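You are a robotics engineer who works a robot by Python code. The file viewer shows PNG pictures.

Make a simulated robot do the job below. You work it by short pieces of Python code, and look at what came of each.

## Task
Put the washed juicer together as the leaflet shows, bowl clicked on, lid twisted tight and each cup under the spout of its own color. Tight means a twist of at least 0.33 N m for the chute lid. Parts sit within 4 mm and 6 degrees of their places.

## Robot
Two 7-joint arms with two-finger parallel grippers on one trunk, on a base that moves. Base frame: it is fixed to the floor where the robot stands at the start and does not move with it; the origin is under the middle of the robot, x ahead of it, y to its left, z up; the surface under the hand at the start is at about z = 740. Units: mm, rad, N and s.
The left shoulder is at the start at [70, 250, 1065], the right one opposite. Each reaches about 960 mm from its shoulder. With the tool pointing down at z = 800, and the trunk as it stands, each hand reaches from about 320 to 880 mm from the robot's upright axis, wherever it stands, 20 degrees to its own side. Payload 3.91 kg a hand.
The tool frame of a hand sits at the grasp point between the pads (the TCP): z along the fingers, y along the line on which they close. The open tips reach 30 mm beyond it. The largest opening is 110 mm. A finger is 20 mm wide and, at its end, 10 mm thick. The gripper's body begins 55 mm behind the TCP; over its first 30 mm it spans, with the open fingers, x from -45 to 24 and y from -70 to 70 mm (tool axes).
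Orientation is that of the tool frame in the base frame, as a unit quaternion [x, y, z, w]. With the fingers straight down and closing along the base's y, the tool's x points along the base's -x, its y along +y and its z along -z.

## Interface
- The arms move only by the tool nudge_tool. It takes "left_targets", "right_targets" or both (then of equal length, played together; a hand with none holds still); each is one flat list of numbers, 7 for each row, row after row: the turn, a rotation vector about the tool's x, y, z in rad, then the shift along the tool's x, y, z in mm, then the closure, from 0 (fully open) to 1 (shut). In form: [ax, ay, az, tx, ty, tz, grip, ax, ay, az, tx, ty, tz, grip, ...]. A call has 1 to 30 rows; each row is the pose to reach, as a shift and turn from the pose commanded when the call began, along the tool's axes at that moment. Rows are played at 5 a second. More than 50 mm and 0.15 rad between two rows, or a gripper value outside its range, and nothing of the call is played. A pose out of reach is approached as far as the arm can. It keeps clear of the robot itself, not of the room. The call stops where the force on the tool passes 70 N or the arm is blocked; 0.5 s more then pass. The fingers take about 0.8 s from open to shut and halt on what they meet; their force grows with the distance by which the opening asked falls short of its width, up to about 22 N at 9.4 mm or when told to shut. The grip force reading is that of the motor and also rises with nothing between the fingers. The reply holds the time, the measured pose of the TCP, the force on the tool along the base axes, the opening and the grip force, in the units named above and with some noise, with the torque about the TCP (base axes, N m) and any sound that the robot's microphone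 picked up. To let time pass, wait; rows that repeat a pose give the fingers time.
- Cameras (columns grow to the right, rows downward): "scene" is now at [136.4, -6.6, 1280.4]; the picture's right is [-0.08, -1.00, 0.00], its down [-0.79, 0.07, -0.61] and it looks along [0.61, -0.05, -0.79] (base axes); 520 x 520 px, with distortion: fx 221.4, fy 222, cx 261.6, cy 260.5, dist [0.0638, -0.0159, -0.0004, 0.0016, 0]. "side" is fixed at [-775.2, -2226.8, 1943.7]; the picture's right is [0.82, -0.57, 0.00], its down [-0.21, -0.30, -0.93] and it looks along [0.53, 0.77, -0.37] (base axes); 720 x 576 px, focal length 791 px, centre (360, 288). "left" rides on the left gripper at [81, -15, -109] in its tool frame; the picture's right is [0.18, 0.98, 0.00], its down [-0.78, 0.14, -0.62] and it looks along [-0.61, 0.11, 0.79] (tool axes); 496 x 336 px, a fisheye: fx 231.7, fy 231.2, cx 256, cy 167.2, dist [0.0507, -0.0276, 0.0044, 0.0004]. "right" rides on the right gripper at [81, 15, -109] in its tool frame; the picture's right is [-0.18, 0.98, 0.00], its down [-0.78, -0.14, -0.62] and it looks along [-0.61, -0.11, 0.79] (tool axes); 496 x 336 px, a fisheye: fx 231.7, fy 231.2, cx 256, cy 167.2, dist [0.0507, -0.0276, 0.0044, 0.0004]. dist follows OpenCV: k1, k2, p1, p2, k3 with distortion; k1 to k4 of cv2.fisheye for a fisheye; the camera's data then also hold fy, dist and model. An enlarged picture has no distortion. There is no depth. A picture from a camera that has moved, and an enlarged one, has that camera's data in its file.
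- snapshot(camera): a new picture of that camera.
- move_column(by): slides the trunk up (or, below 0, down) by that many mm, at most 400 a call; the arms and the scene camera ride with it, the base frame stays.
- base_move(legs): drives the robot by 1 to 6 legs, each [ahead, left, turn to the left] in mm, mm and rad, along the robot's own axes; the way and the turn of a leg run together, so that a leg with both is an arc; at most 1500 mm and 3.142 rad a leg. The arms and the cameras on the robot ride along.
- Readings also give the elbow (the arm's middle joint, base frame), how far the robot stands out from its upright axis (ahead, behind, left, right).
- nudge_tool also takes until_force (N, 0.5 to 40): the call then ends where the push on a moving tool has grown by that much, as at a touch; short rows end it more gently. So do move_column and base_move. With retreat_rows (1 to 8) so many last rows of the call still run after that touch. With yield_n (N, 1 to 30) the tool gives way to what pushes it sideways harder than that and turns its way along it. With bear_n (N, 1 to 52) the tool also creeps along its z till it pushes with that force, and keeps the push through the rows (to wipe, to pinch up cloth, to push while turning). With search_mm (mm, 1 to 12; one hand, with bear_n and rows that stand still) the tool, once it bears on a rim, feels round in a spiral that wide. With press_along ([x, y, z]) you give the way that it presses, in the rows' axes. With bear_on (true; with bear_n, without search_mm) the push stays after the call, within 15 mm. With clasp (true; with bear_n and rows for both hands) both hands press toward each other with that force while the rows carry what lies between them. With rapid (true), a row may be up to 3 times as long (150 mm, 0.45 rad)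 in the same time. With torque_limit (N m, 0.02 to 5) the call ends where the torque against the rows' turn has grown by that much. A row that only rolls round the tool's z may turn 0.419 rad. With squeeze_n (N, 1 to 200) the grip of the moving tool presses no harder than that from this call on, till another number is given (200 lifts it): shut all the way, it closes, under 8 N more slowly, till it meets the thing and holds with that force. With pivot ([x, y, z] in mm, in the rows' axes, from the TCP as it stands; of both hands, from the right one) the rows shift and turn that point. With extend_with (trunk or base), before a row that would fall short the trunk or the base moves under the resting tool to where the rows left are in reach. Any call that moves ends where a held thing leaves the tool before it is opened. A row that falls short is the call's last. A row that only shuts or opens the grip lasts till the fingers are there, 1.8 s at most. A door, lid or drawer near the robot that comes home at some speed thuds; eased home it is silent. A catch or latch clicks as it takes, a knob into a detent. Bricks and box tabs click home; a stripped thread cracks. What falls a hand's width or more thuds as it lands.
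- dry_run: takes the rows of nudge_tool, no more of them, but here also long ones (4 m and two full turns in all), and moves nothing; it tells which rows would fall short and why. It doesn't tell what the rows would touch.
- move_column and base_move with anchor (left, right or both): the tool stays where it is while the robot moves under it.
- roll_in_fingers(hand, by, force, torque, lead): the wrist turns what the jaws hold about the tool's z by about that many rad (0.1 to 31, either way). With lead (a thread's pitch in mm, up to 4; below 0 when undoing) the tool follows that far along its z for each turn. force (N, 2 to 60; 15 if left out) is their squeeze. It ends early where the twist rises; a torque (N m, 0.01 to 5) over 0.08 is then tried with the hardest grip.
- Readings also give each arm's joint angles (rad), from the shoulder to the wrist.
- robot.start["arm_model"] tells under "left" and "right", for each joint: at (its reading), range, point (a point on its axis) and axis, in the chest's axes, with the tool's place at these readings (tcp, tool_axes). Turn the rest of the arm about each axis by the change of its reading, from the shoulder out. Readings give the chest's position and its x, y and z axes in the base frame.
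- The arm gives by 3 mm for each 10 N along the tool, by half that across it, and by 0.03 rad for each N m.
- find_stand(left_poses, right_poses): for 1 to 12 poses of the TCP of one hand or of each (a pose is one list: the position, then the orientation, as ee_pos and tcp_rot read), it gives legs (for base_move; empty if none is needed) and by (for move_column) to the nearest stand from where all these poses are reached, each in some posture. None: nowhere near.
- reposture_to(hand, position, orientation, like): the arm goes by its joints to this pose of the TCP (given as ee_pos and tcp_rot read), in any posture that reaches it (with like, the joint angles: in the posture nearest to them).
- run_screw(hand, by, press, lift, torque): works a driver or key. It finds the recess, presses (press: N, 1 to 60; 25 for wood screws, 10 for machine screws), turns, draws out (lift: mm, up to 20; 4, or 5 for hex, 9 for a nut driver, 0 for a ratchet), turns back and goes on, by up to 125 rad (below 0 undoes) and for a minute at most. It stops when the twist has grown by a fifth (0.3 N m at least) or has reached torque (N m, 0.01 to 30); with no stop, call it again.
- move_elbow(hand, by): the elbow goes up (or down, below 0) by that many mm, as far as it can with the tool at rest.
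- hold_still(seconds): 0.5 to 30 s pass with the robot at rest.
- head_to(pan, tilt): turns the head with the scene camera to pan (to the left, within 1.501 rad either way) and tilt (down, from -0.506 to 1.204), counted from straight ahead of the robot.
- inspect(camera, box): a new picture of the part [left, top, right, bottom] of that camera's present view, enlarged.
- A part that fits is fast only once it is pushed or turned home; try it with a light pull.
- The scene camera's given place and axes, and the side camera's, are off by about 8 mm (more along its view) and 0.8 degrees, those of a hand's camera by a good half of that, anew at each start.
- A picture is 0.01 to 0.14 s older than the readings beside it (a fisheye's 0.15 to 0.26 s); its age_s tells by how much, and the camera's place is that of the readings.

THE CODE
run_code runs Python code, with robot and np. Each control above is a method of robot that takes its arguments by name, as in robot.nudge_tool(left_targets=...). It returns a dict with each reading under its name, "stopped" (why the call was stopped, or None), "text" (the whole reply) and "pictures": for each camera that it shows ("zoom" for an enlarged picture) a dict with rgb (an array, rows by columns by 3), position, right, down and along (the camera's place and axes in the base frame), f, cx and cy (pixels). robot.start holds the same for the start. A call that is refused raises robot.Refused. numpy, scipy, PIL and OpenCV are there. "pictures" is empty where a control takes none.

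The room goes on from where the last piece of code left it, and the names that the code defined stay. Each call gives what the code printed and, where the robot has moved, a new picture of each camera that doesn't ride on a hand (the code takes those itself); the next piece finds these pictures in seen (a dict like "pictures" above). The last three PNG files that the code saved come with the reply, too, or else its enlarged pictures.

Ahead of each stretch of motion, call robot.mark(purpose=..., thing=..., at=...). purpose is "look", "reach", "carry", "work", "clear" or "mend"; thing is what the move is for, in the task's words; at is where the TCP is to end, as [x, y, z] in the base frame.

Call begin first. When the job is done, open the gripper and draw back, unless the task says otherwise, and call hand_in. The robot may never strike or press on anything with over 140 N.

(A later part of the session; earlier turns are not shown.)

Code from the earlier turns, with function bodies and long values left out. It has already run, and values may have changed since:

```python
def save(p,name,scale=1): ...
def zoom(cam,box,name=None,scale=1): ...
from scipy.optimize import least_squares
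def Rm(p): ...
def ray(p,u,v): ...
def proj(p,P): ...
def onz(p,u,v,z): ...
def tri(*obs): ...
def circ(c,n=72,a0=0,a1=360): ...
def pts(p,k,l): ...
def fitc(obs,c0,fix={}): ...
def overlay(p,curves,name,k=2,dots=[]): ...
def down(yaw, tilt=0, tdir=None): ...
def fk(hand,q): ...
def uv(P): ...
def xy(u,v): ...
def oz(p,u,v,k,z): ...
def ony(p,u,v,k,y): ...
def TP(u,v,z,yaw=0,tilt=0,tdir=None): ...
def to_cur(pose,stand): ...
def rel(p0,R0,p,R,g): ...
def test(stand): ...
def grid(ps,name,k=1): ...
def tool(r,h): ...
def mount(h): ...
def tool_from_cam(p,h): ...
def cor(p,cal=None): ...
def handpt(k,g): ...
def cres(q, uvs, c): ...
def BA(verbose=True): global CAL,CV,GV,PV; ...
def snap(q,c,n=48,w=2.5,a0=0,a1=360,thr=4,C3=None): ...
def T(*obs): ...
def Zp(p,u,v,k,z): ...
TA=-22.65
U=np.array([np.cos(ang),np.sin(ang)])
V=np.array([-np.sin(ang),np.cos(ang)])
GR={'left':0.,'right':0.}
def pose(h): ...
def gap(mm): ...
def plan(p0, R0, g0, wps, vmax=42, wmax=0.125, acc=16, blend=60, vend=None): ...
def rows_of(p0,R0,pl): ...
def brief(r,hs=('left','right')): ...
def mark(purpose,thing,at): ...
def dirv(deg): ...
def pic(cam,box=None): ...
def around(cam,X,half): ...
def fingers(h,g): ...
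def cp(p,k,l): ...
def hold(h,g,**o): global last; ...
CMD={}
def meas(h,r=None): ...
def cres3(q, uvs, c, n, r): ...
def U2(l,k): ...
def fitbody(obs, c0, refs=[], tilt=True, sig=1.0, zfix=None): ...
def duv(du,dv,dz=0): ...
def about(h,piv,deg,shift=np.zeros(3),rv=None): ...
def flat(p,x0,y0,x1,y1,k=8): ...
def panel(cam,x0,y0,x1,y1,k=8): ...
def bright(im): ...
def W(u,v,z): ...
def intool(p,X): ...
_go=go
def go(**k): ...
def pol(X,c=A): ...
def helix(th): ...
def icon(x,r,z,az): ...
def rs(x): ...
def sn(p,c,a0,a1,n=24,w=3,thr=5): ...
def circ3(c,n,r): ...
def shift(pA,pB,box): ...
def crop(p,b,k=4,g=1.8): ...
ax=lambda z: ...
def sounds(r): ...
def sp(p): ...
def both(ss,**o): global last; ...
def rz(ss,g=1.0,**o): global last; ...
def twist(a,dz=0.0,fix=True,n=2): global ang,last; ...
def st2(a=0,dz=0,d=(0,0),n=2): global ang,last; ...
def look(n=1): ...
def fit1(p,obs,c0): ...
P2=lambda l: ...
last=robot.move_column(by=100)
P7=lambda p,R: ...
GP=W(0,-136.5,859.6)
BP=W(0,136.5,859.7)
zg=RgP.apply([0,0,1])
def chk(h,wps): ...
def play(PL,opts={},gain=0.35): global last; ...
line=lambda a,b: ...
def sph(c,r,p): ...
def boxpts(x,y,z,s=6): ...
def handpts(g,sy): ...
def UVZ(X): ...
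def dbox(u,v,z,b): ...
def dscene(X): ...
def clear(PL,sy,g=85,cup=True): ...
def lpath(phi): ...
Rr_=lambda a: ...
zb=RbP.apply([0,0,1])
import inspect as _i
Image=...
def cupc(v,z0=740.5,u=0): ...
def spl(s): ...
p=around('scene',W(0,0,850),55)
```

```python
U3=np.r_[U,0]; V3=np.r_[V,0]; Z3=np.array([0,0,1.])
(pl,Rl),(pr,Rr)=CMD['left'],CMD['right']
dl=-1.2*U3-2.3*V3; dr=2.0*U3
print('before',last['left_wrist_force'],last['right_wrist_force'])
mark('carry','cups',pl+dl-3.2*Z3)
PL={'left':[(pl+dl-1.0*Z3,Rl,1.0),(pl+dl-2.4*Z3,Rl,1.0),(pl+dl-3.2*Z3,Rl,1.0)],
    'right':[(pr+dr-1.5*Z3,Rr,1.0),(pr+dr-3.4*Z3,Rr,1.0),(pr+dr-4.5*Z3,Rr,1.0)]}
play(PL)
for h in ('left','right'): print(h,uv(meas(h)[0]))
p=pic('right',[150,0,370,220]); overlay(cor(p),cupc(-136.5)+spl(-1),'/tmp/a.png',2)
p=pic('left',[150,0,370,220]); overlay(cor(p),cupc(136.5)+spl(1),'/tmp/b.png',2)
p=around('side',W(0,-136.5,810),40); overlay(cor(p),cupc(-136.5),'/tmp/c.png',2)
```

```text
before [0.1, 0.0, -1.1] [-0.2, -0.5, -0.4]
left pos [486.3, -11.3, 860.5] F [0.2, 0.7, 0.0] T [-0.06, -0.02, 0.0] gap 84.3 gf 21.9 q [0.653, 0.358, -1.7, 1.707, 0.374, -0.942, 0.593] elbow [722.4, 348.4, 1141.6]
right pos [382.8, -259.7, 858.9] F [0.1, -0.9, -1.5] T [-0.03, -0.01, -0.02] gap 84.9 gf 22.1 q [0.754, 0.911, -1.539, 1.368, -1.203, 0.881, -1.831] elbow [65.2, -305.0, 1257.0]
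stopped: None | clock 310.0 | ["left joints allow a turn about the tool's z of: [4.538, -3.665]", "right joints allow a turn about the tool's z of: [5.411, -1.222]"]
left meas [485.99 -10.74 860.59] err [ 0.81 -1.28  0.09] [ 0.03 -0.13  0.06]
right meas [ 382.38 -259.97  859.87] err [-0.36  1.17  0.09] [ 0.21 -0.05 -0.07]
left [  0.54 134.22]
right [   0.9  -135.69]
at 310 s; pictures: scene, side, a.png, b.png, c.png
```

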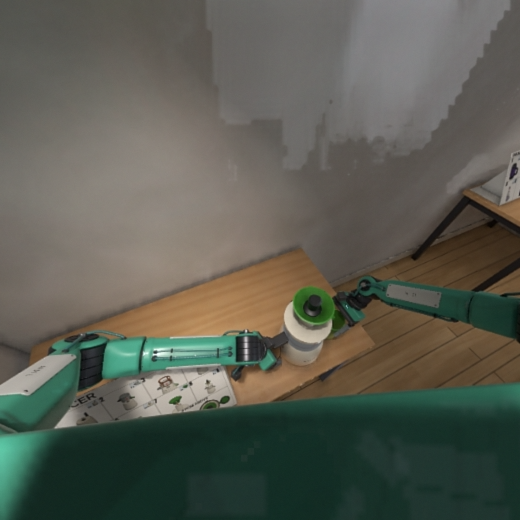

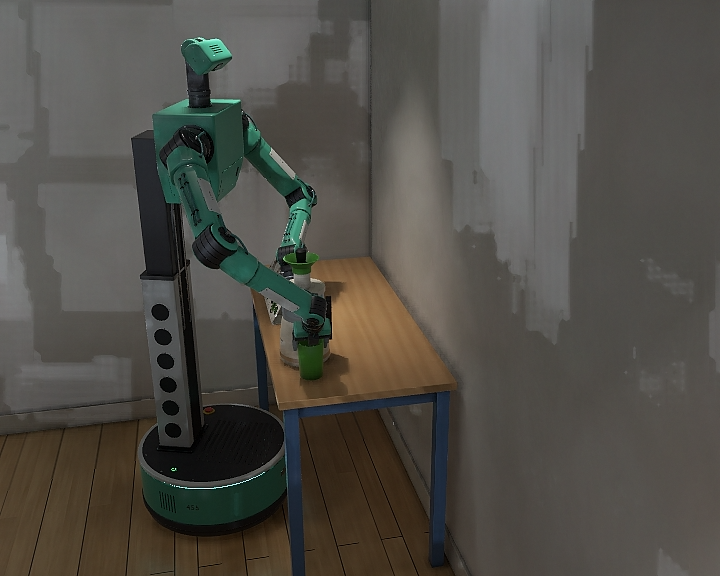

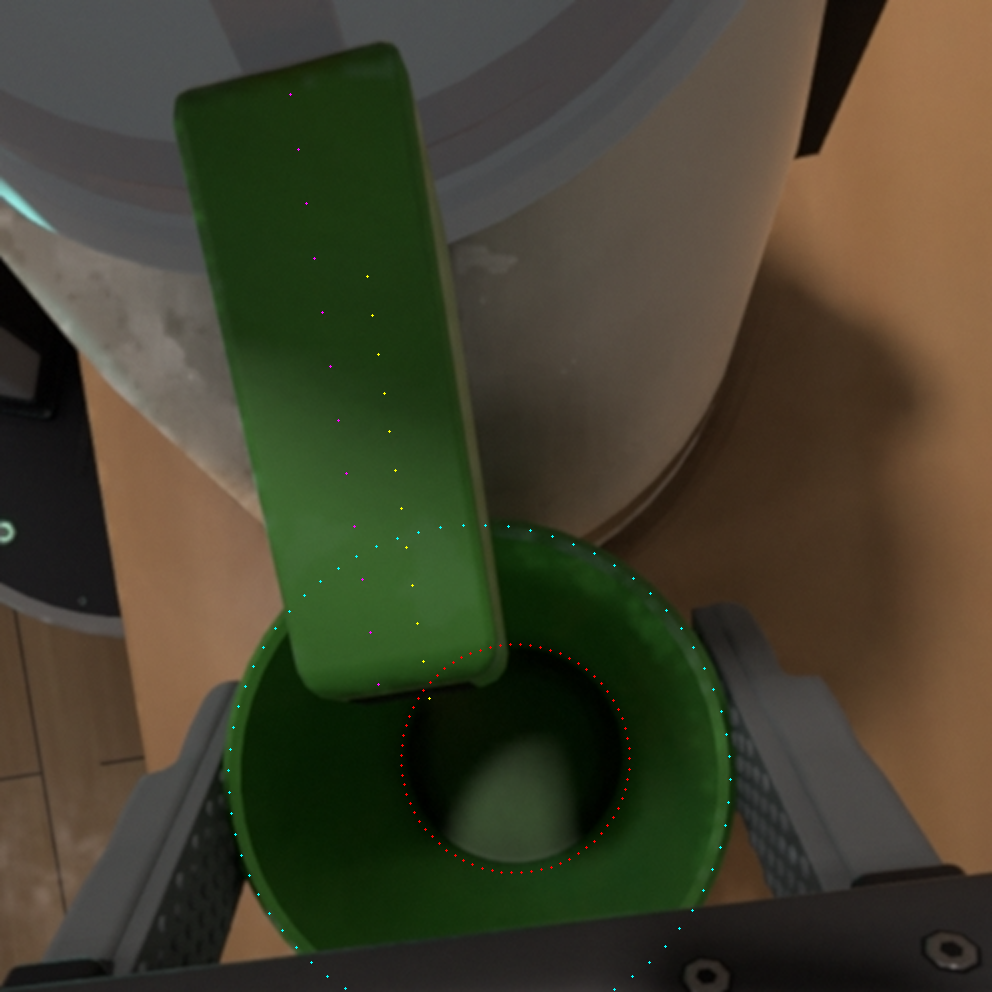

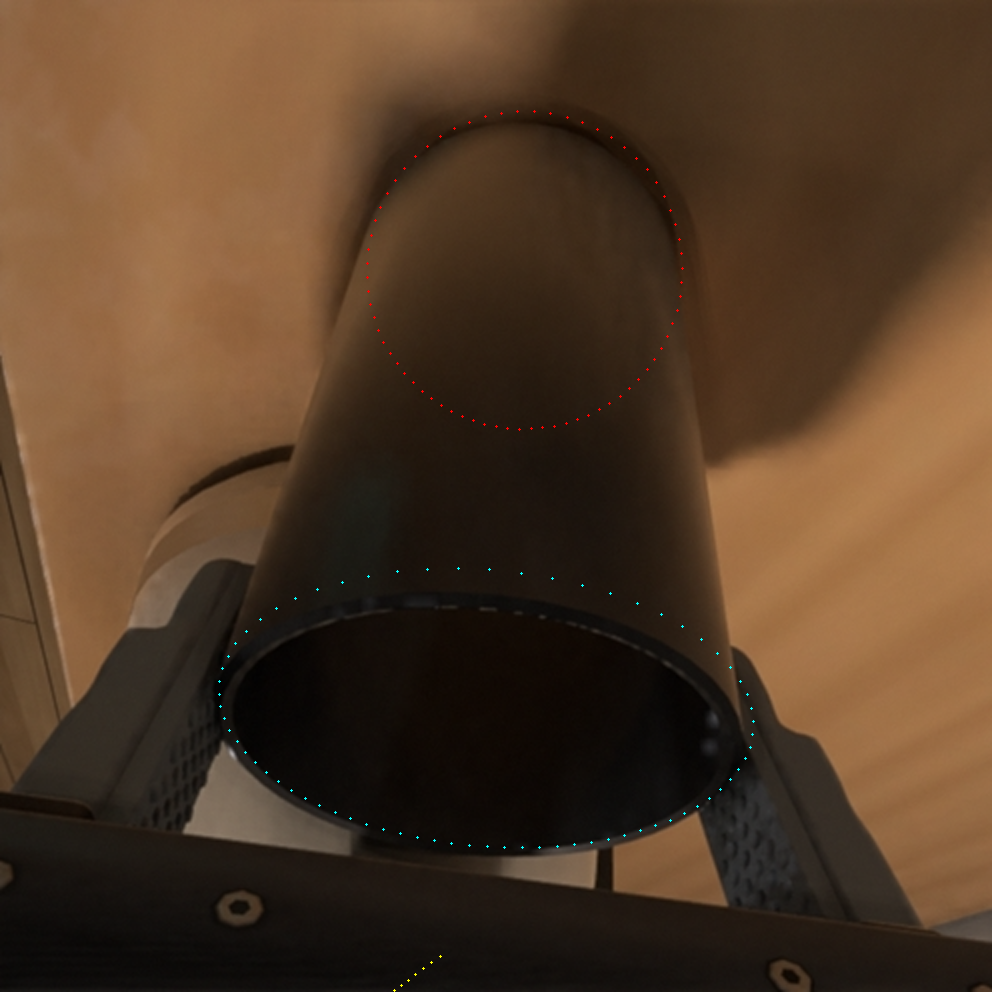

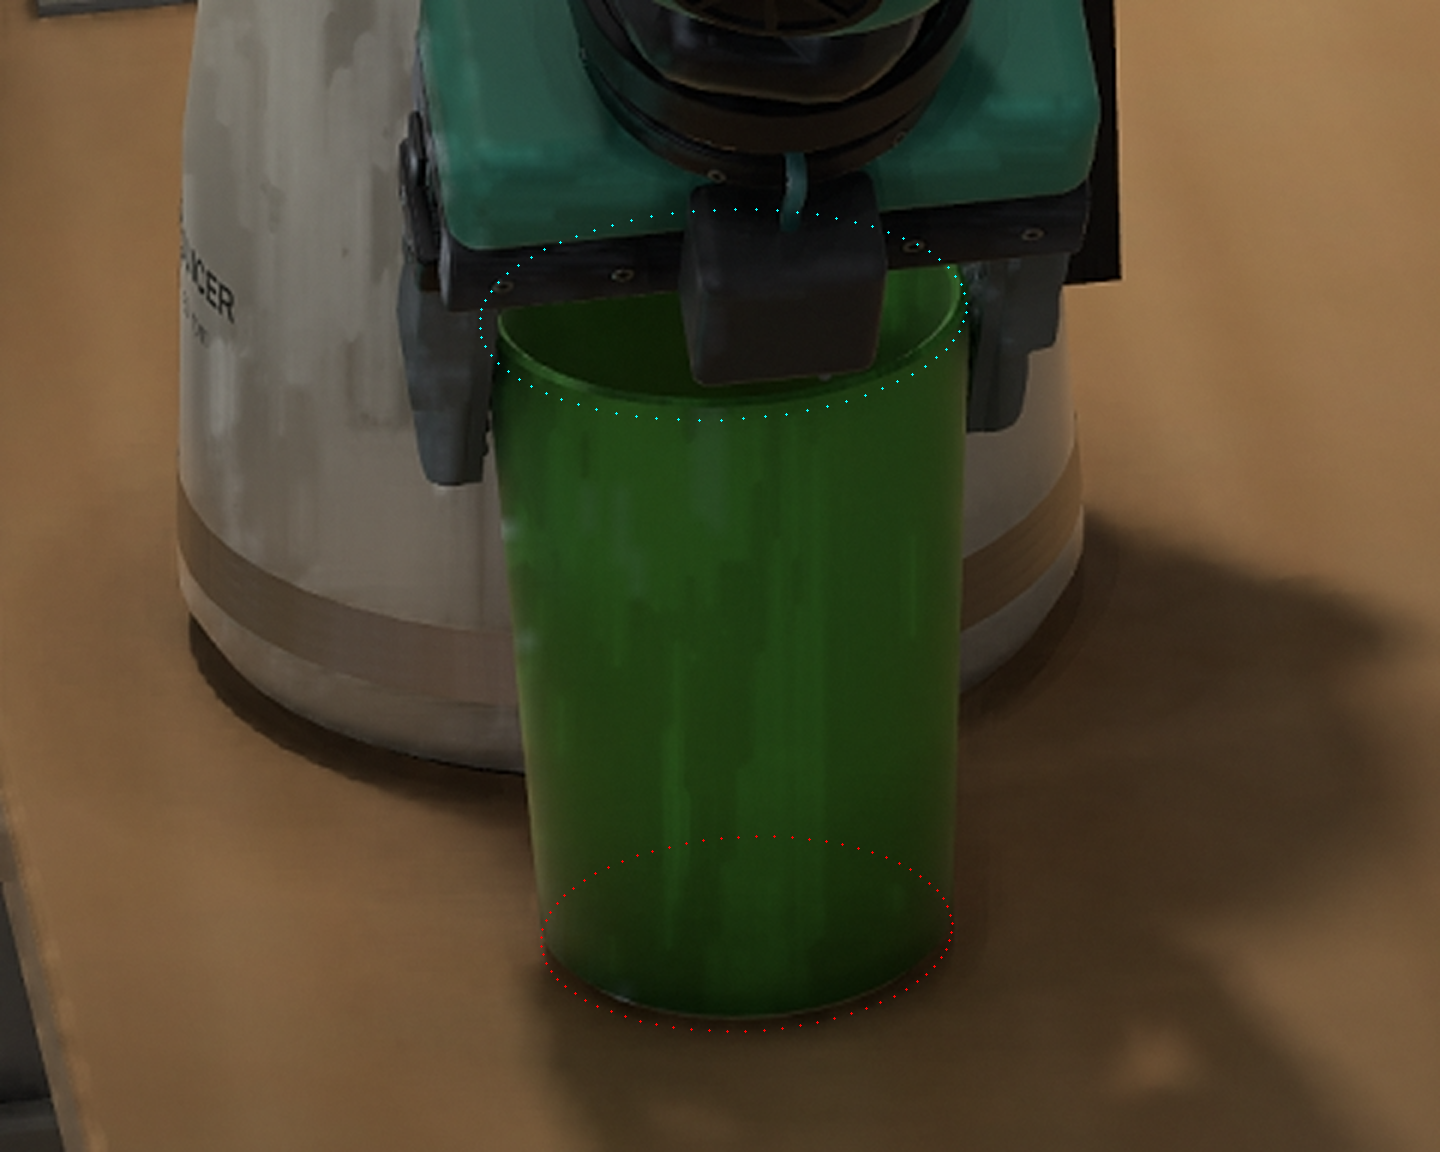

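```python
(pl,Rl),(pr,Rr)=CMD['left'],CMD['right']
dl=1.3*V3+0.2*U3; dr=-0.4*V3
mark('carry','cups',pl+dl-1.6*Z3)
PL={'left':[(pl+dl-0.5*Z3,Rl,1.0),(pl+dl-1.6*Z3,Rl,1.0)],
    'right':[(pr+dr-0.8*Z3,Rr,1.0),(pr+dr-1.7*Z3,Rr,1.0)]}
play(PL)
for h in ('left','right'): print(h,uv(meas(h)[0]))
p=pic('right',[150,0,370,220]); overlay(cor(p),cupc(-136.5)+spl(-1),'/tmp/a.png',1)
p=pic('left',[150,0,370,220]); overlay(cor(p),cupc(136.5)+spl(1),'/tmp/b.png',2)
p=around('side',W(0,-136.5,810),40); overlay(cor(p),cupc(-136.5),'/tmp/c.png',1)
```

```text
left pos [486.5, -9.4, 860.6] F [0.0, -1.3, 5.3] T [-0.03, 0.04, -0.01] gap 84.3 gf 21.9 q [0.649, 0.363, -1.7, 1.709, 0.372, -0.939, 0.593] elbow [720.0, 348.3, 1141.8]
right pos [383.6, -260.1, 858.4] F [0.1, 0.6, 3.5] T [-0.09, 0.07, 0.01] gap 84.9 gf 21.9 q [0.752, 0.911, -1.538, 1.365, -1.201, 0.881, -1.834] elbow [65.2, -305.0, 1257.0]
stopped: None | clock 310.7 | ["left joints allow a turn about the tool's z of: [4.538, -3.665]", "right joints allow a turn about the tool's z of: [5.411, -1.222]"]
left meas [486.11  -9.43 860.29] err [-0.03 -0.65  1.36] [-0.06  0.05  0.02]
right meas [ 382.94 -260.35  859.62] err [0.49 0.75 1.51] [0.06 0.01 0.05]
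left [  0.15 135.47]
right [   1.57 -135.82]
at 311 s; pictures: scene, side, a.png, b.png, c.png
```

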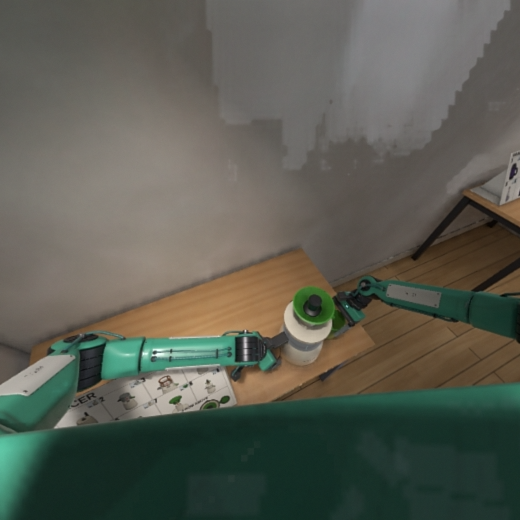

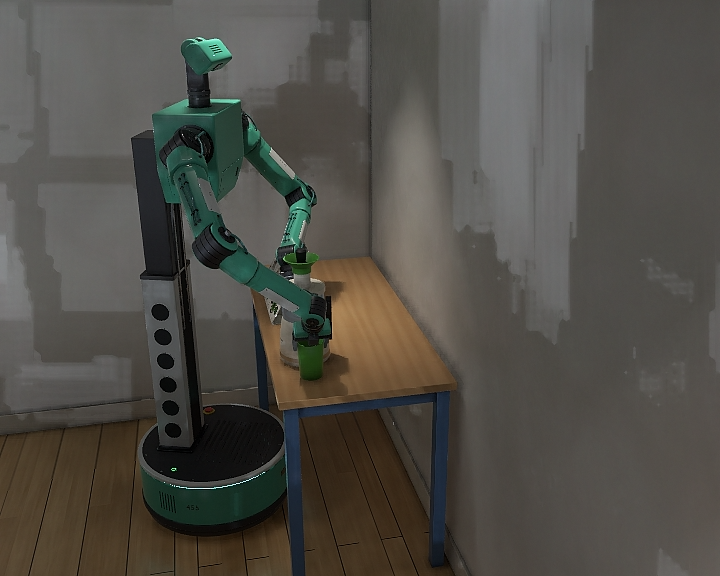

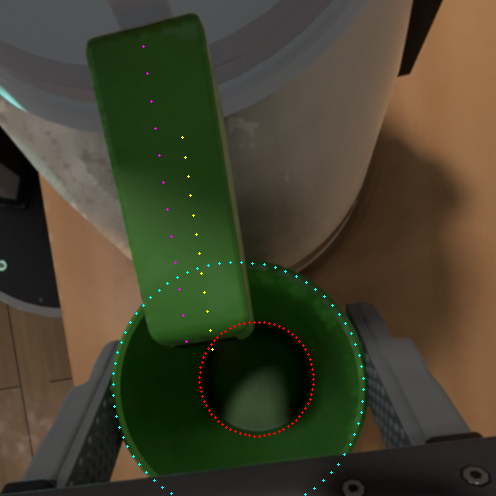

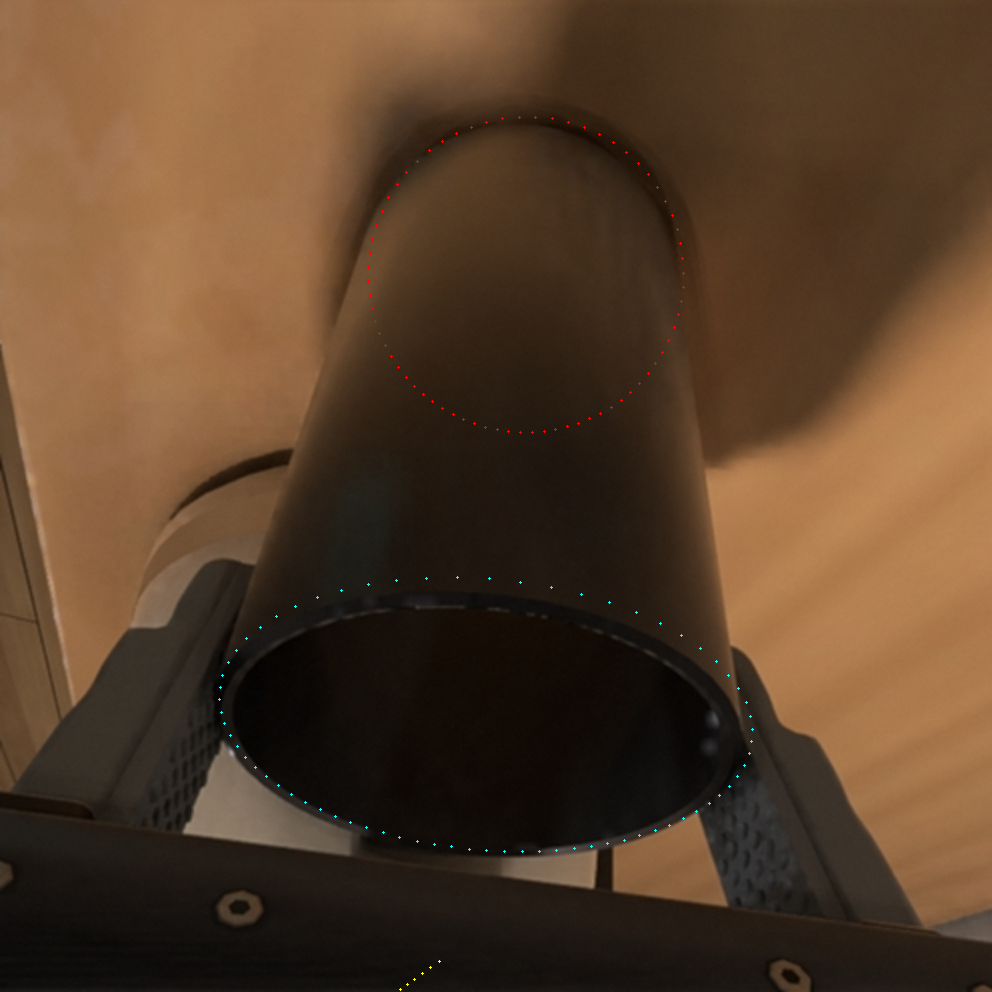

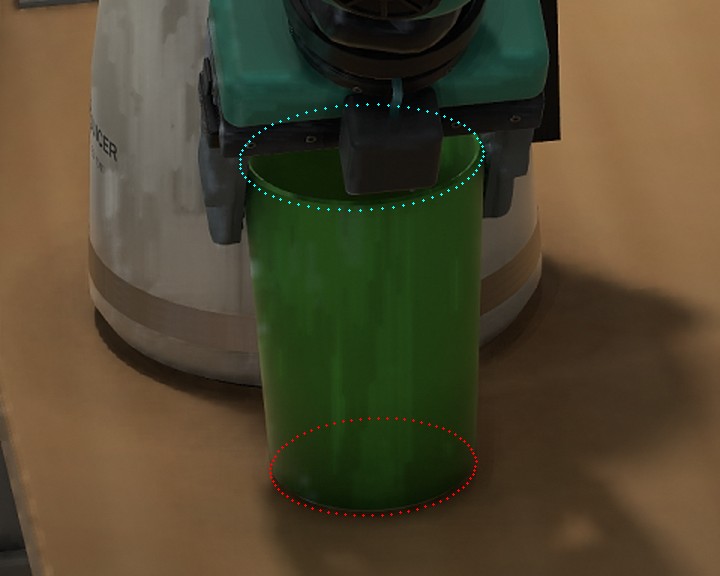

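```python
g=gap(102); print(g)
(pl,Rl),(pr,Rr)=CMD['left'],CMD['right']
wl=[(pl-zb*110,Rl,g)]; wr=[(pr-zg*110,Rr,g)]
print(clear([(pl,Rl,g)]+plan(pl,Rl,g,wl),-1,102,False)); print(clear([(pr,Rr,g)]+plan(pr,Rr,g,wr),1,102,False))
go(left=wl,right=wr,first={'left':g,'right':g},dry=True)
```

```text
0.07272727272727275
[((12, 0), ('body', 'spout')), ((33, 0), ('fing', 'spout')), ((36, 0), ('fing', 'juicer')), ((39, 0), ('neck', 'spout')), ((41, 0), ('cam', 'leaf'))]
[((25, 0), ('body', 'spout')), ((41, 1), ('fing', 'spout')), ((43, 0), ('fing', 'juicer')), ((49, 0), ('neck', 'spout')), ((79, 0), ('cam', 'spout'))]
DRY 6 rows: every row is in reach
at 311 s; pictures: scene, side
```

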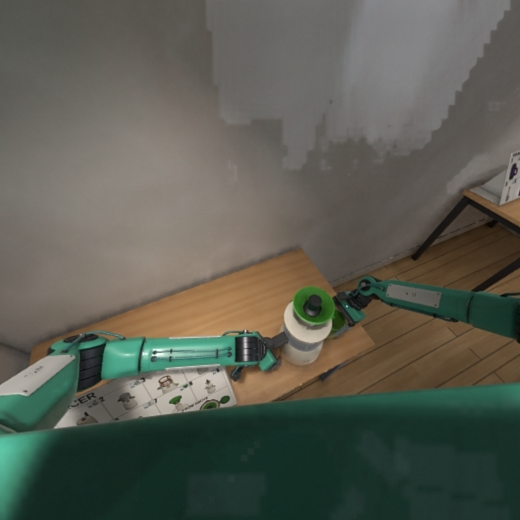

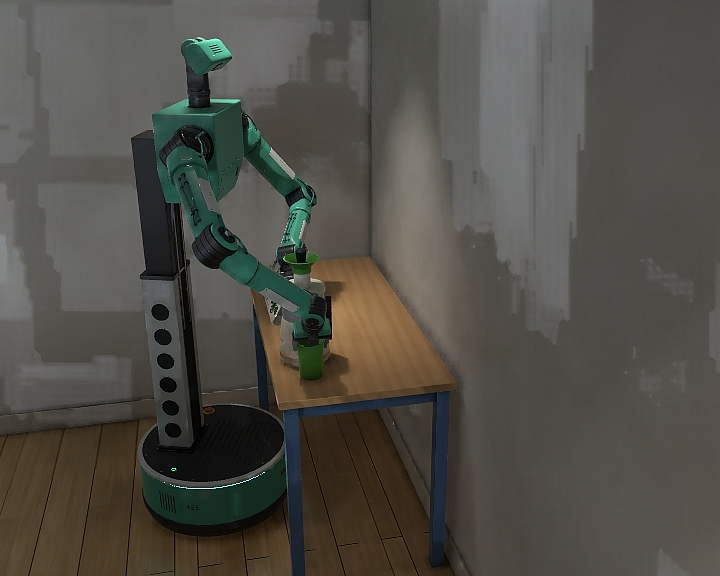

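```python
print([l for l in last['text'].split('\n') if l.startswith(('robot x','chest','trunk'))])
wl=[(pl-zb*90,Rl,g,40),(pl-zb*150+V3*15,Rl,0.0)]
wr=[(pr-zg*85,Rr,g,45),(W(-110,-260,1000),Rr,0.0)]
print(clear([(pl,Rl,g)]+plan(pl,Rl,g,wl),-1,108,False)); print(clear([(pr,Rr,g)]+plan(pr,Rr,g,wr),1,108,False))
go(left=wl,right=wr,first={'left':g,'right':g},dry=True)
for x in plan(pr,Rr,g,wr): print(uv(x[0]),x[0][2],x[2])
for x in plan(pl,Rl,g,wl): print(uv(x[0]),x[0][2],x[2])
```

```text
['trunk travel left (down, up): [-882.0, 58.0]', 'robot x, y, heading: [249.3, 276.0, -0.734]', 'chest position: [251.3, 270.3, 1447.6]', 'chest axes: [[0.7415, -0.6709, -0.0025], [0.6709, 0.7415, 0.001], [0.0012, -0.0024, 1.0]]']
[((12, 0), ('body', 'spout')), ((36, 0), ('fing', 'spout')), ((37, 0), ('fing', 'juicer')), ((37, 5), ('body', 'leaf')), ((39, 0), ('neck', 'spout'))]
[((25, 0), ('body', 'spout')), ((44, 0), ('fing', 'juicer')), ((44, 0), ('fing', 'spout')), ((49, 0), ('neck', 'spout')), ((79, 0), ('cam', 'spout'))]
DRY 9 rows: every row is in reach
[   1.46 -142.54] 867.4207897237775 0.07272727272727275
[   1.46 -157.59] 888.904860472707 0.07272727272727275
[  -4.3  -180.29] 919.5025533274483 0.07272727272727275
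[ -25.09 -202.71] 944.9681432970477 0.05562886849824529
[ -54.2  -222.53] 964.0889057600423 0.036409197534743545
[ -82.63 -241.62] 982.3861542831385 0.017858157809575663
[-101.97 -254.61] 994.8353302191183 0.005236306111903802
[-110. -260.] 1000.0 0.0
[ -0.81 140.54] 869.5657905135682 0.07272727272727275
[ -2.83 151.98] 894.4812859211471 0.07272727272727275
[ -5.73 169.6 ] 930.3353530796638 0.07272727272727275
[ -8.48 190.64] 964.2694510956677 0.041464911749953905
[-10.27 206.73] 986.403501323667 0.01196431292460072
[-11.  213.3] 995.3492650490068 0.0
at 311 s; pictures: scene, side
```

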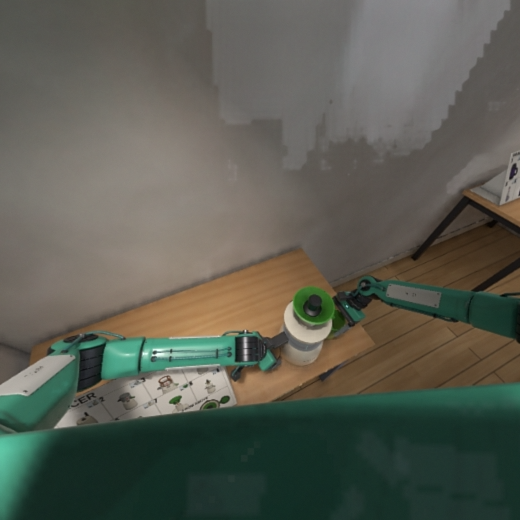

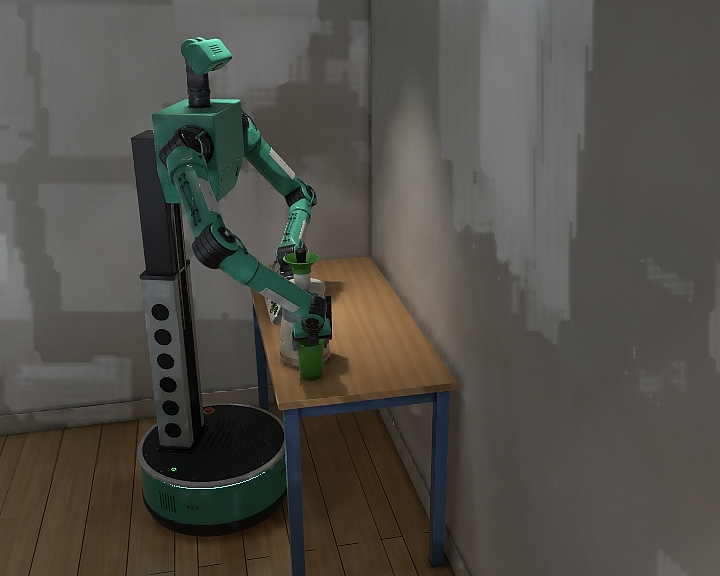

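```python
mark('clear','cups',wl[-1][0])
go(left=wl,right=wr,first={'left':g,'right':g})
print(look(2))
p=around('scene',W(0,0,850),55); overlay(cor(p),cupc(136.5)+cupc(-136.5),'/tmp/a.png',2)
p=around('side',W(0,-40,920),90); overlay(cor(p),cupc(-136.5),'/tmp/b.png',2)
p=pic('left'); Image.fromarray(p['rgb']).save('/tmp/c.png')
```

```text
left pos [505.7, 66.8, 994.2] F [0.3, -0.3, 0.1] T [0.0, -0.03, 0.02] gap 108.3 gf 0.0 q [0.742, 0.597, -1.663, 2.192, 0.431, -1.185, 0.644] elbow [780.1, 412.6, 1197.5]
right pos [232.7, -333.0, 998.8] F [-0.1, -0.1, -0.4] T [0.02, -0.01, -0.02] gap 108.9 gf 0.1 q [0.782, 1.374, -1.449, 1.635, -1.079, 1.061, -1.984] elbow [-74.1, -293.3, 1382.1]
stopped: None | clock 313.9 | ["left joints allow a turn about the tool's z of: [4.712, -3.665]", "right joints allow a turn about the tool's z of: [5.061, -1.047]"]
left meas [506.18  66.87 993.93] err [ 0.38  0.19 -1.42] [ 0.26 -0.09  0.11]
right meas [ 232.68 -332.58  999.23] err [ 0.52 -0.6  -0.77] [-0.31 -0.37 -0.22]
[((-0.66, 0.44), 0.26), ((-0.67, 0.45), 0.26)]
at 314 s; pictures: scene, side, a.png, b.png, c.png
```

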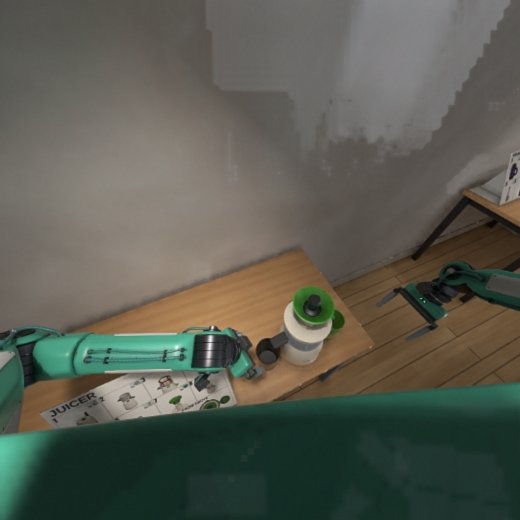

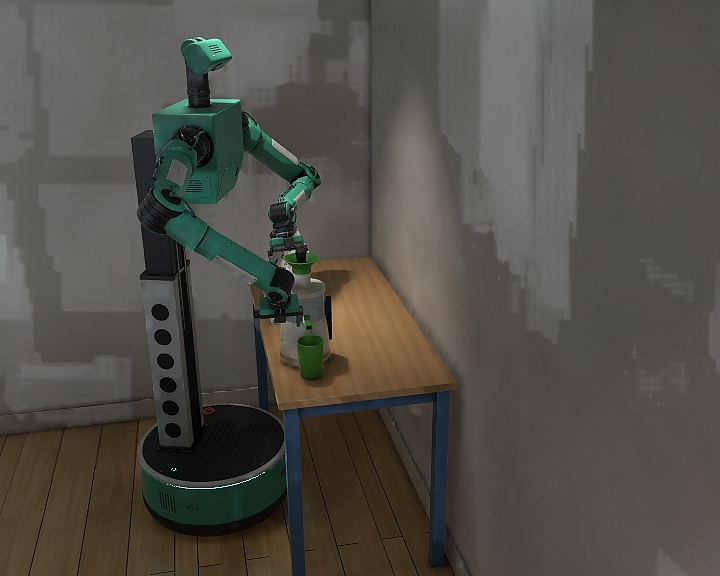

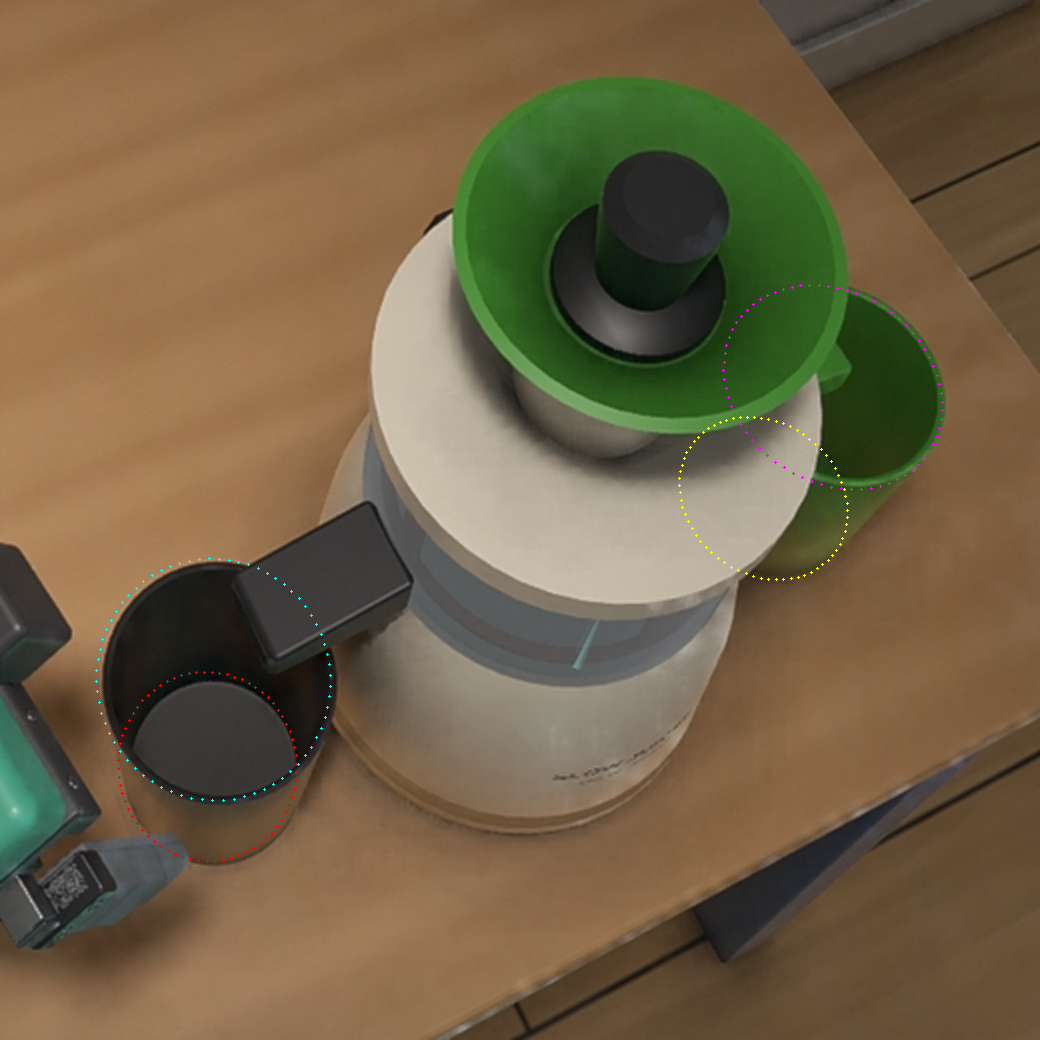

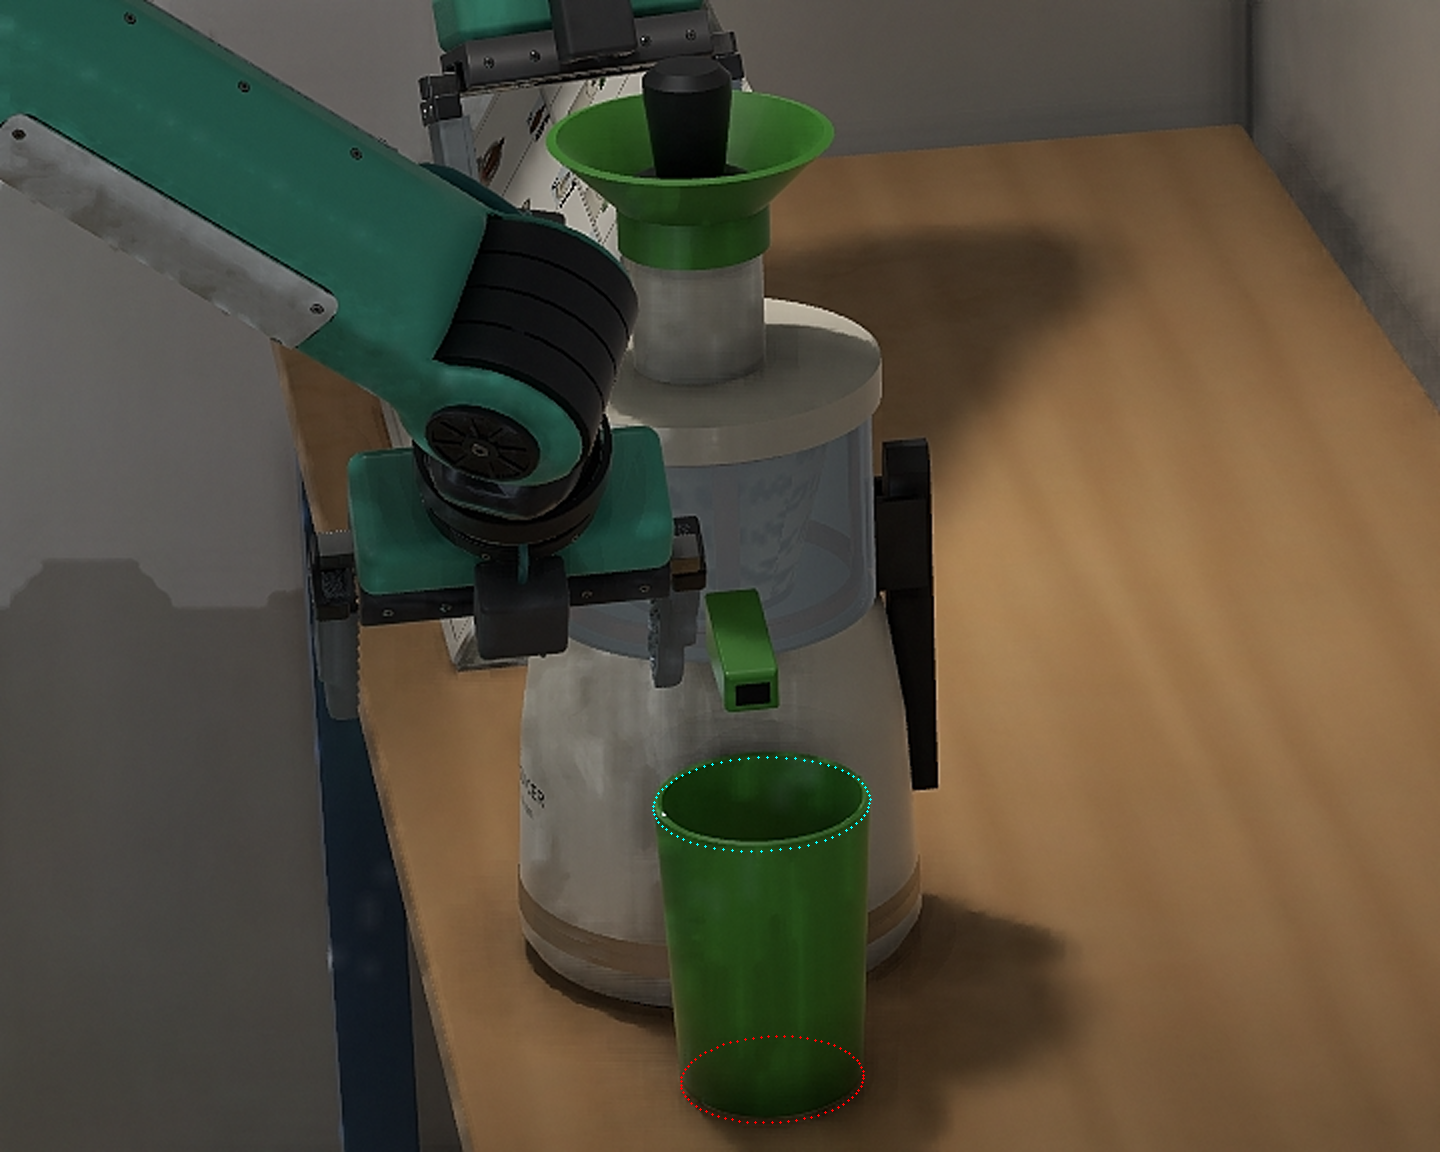

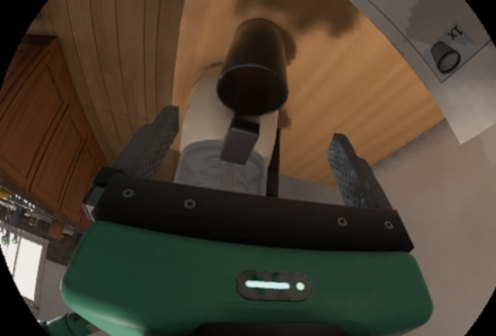

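```python
from scipy.ndimage import map_coordinates, gaussian_filter
def edgefit(p,c,r,a0=0,a1=360,n=90,w=3.0,skip=None,sign=None):
    # radial edge search round a horizontal circle; returns pixel points
    q=cor(p); im=gaussian_filter(np.asarray(p['rgb']).astype(float),(0.8,0.8,0)); out=[]
    for a in np.linspace(a0,a1,n):
        d=np.array([np.cos(np.radians(a)),np.sin(np.radians(a)),0]); rs=np.linspace(r-w,r+w,61)
        px=proj(q,c+rs[:,None]*d); pr=np.stack([map_coordinates(im[...,k],[px[:,1],px[:,0]],order=1) for k in range(3)],1)
        gr=np.linalg.norm(np.gradient(pr,axis=0),axis=1); i=gr.argmax()
        if 2<i<58: out.append((a,rs[i]-r,gr[i],*px[i]))
    return np.array(out)
def rimfit(p,c,r,a0,a1,w=3.5):
    E=edgefit(p,c,r,a0,a1,w=w); A=np.stack([np.cos(np.radians(E[:,0])),np.sin(np.radians(E[:,0]))],1)
    s=least_squares(lambda x:A@x-E[:,1],[0,0],loss='cauchy',f_scale=0.3); s3=least_squares(lambda x:A@x[:2]+x[2]-E[:,1],[0,0,0],loss='cauchy',f_scale=0.3)
    return 'fixed r',uv(c[:2]+s.x).round(1),round(float(np.median(abs(s.fun))),2),'free r',uv(c[:2]+s3.x[:2]).round(1),round(float(r+s3.x[2]),1),len(E)
ps=around('scene',W(0,0,850),55)
print('black rim',rimfit(ps,W(0,135,863.5),42.8,TA+10,TA+240))
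print('green rim',rimfit(ps,W(0,-136,863.5),42.8,TA-180,TA-20))
print('lid top',rimfit(ps,W(0,0,1000),74,TA+50,TA+130,2.5),rimfit(ps,W(0,0,1000),74,TA+60,TA+270,2.5))
print('hopper',rimfit(ps,W(0,0,1096.5),58,0,360,2.5))
pL=pic('left',[180,0,340,180]); overlay(cor(pL),cupc(136.5)+[circ([*W(0,0,750),84]),circ([*W(0,0,1000),74])]+spl(1),'/tmp/a.png',2)
pR=around('right',W(0,-100,850),100); overlay(cor(pR),cupc(-136.5)+[circ([*W(0,0,750),84]),circ([*W(0,0,1000),74])]+spl(-1),'/tmp/b.png',2)
print('black rim (hand)',rimfit(pL,W(0,135,863.5),42.8,0,360))
print('green rim (hand)',rimfit(pR,W(0,-136,863.5),42.8,0,360))
```

```text
black rim ('fixed r', array([ -2. , 135.1]), 0.1, 'free r', array([ -2. , 135.1]), 42.8, 90)
green rim ('fixed r', array([  -1., -136.]), 0.97, 'free r', array([  -1.8, -142.6]), 38.0, 85)
lid top ('fixed r', array([-0.1, -0.3]), 0.08, 'free r', array([-0.1,  0.1]), 73.7, 90) ('fixed r', array([-0.1, -0.3]), 0.13, 'free r', array([-0.2, -0.3]), 73.9, 89)
hopper ('fixed r', array([-0.4, -0.5]), 0.18, 'free r', array([-0.3, -0.5]), 57.8, 89)
black rim (hand) ('fixed r', array([ -0.5, 137.1]), 0.36, 'free r', array([ -0.3, 137.1]), 42.5, 88)
green rim (hand) ('fixed r', array([   1.3, -134.2]), 0.63, 'free r', array([   0.7, -134.9]), 42.0, 70)
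at 314 s; pictures: a.png, b.png
```

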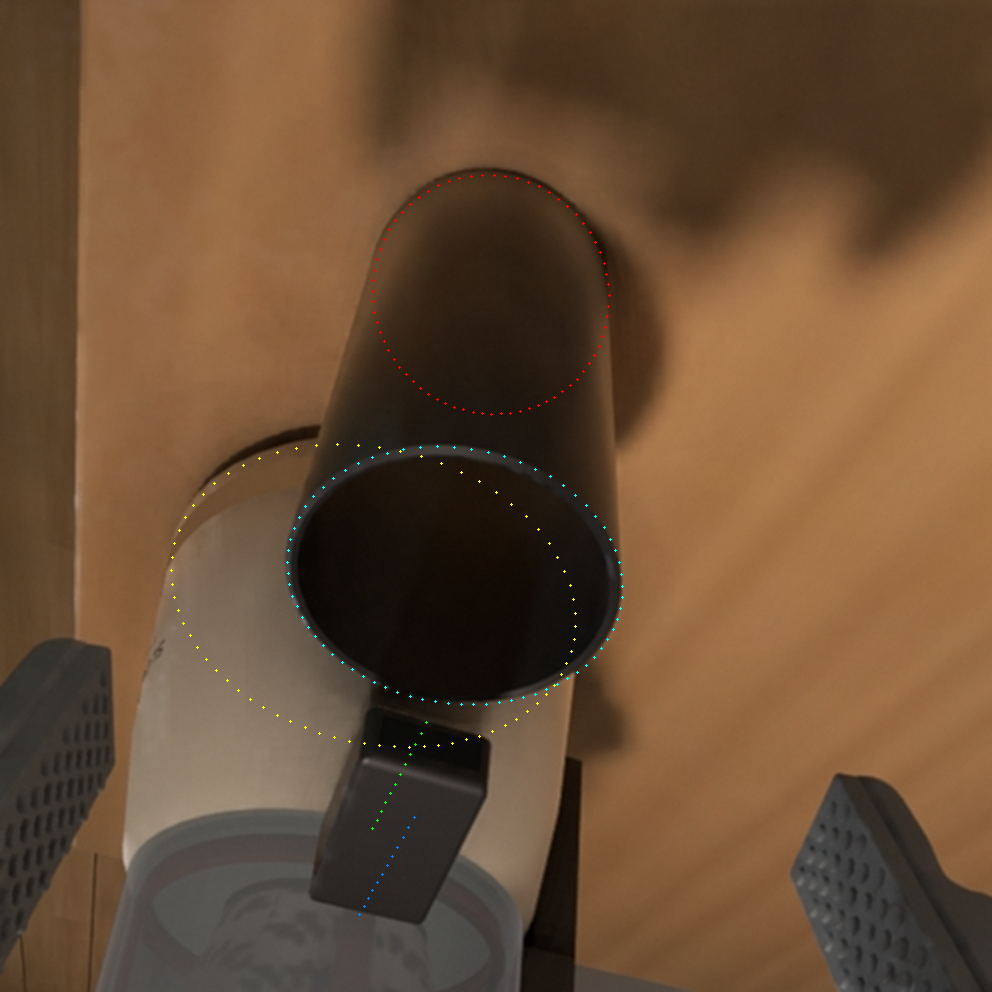

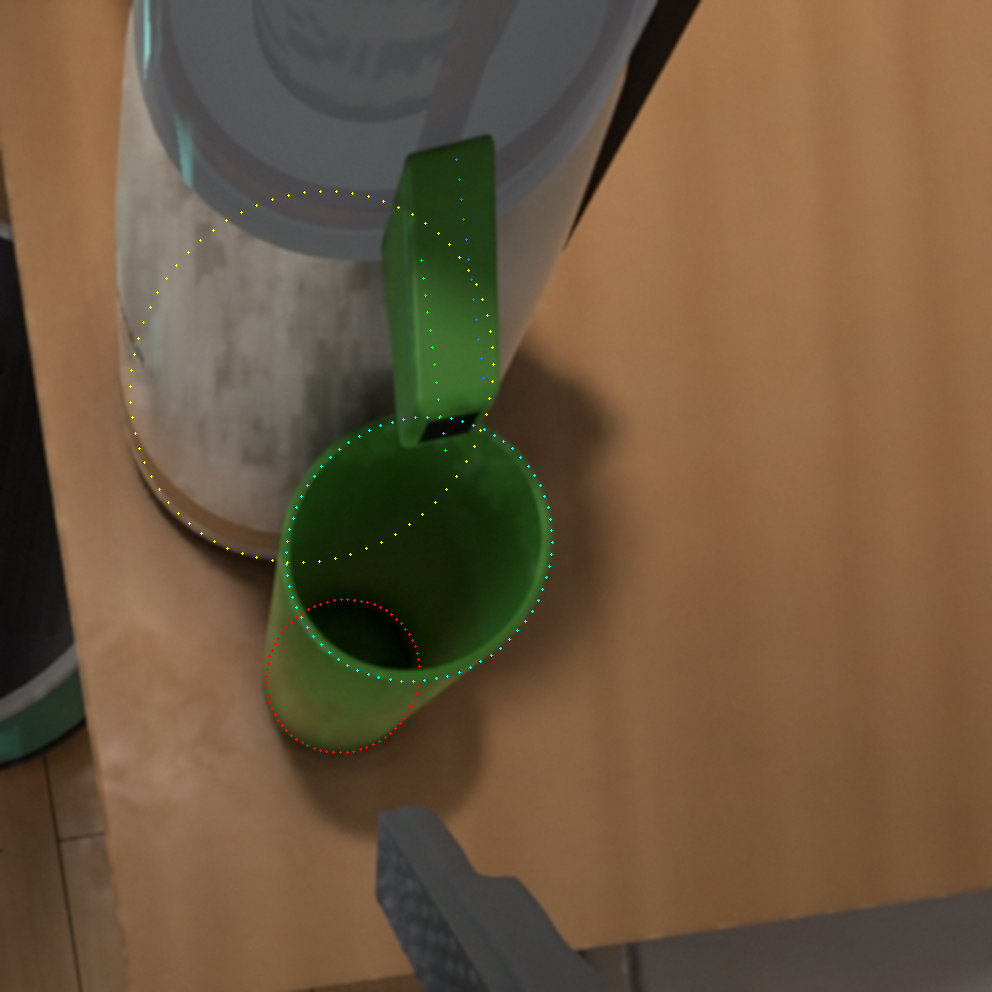

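```python
Image.fromarray(pic('side',[230,225,470,417])['rgb']).save('/tmp/a.png')
Image.fromarray(pic('scene',[20,200,380,500])['rgb']).save('/tmp/b.png')
print(look(1), sounds(last))
```

```text
[((-0.66, 0.44), 0.26)] []
at 314 s; pictures: a.png, b.png
```

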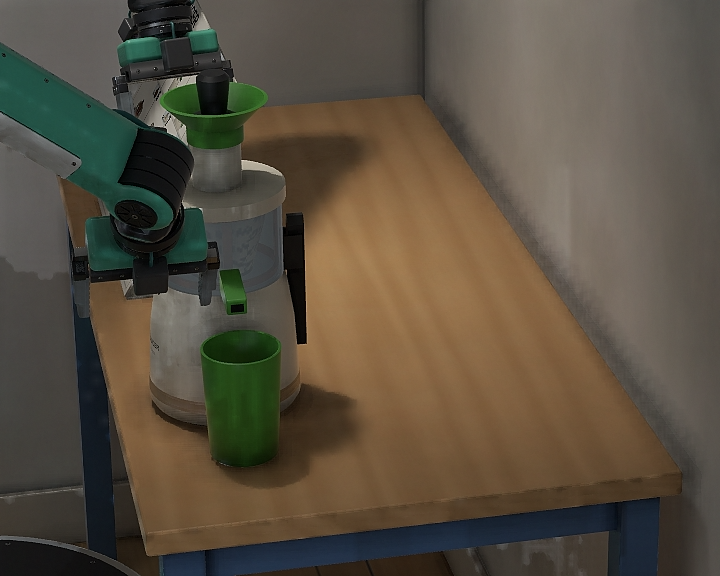

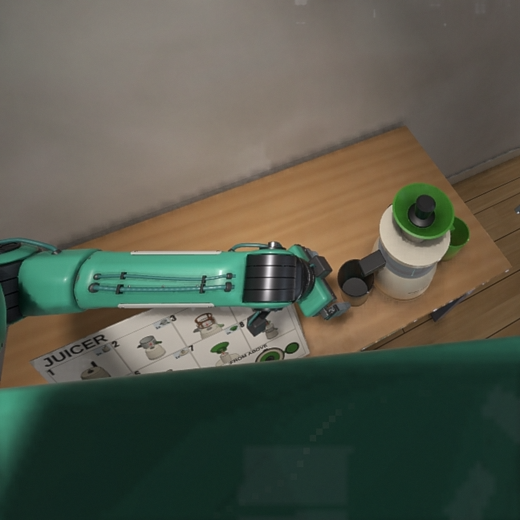

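Request:
hand_in()

```text
Handed in.
```

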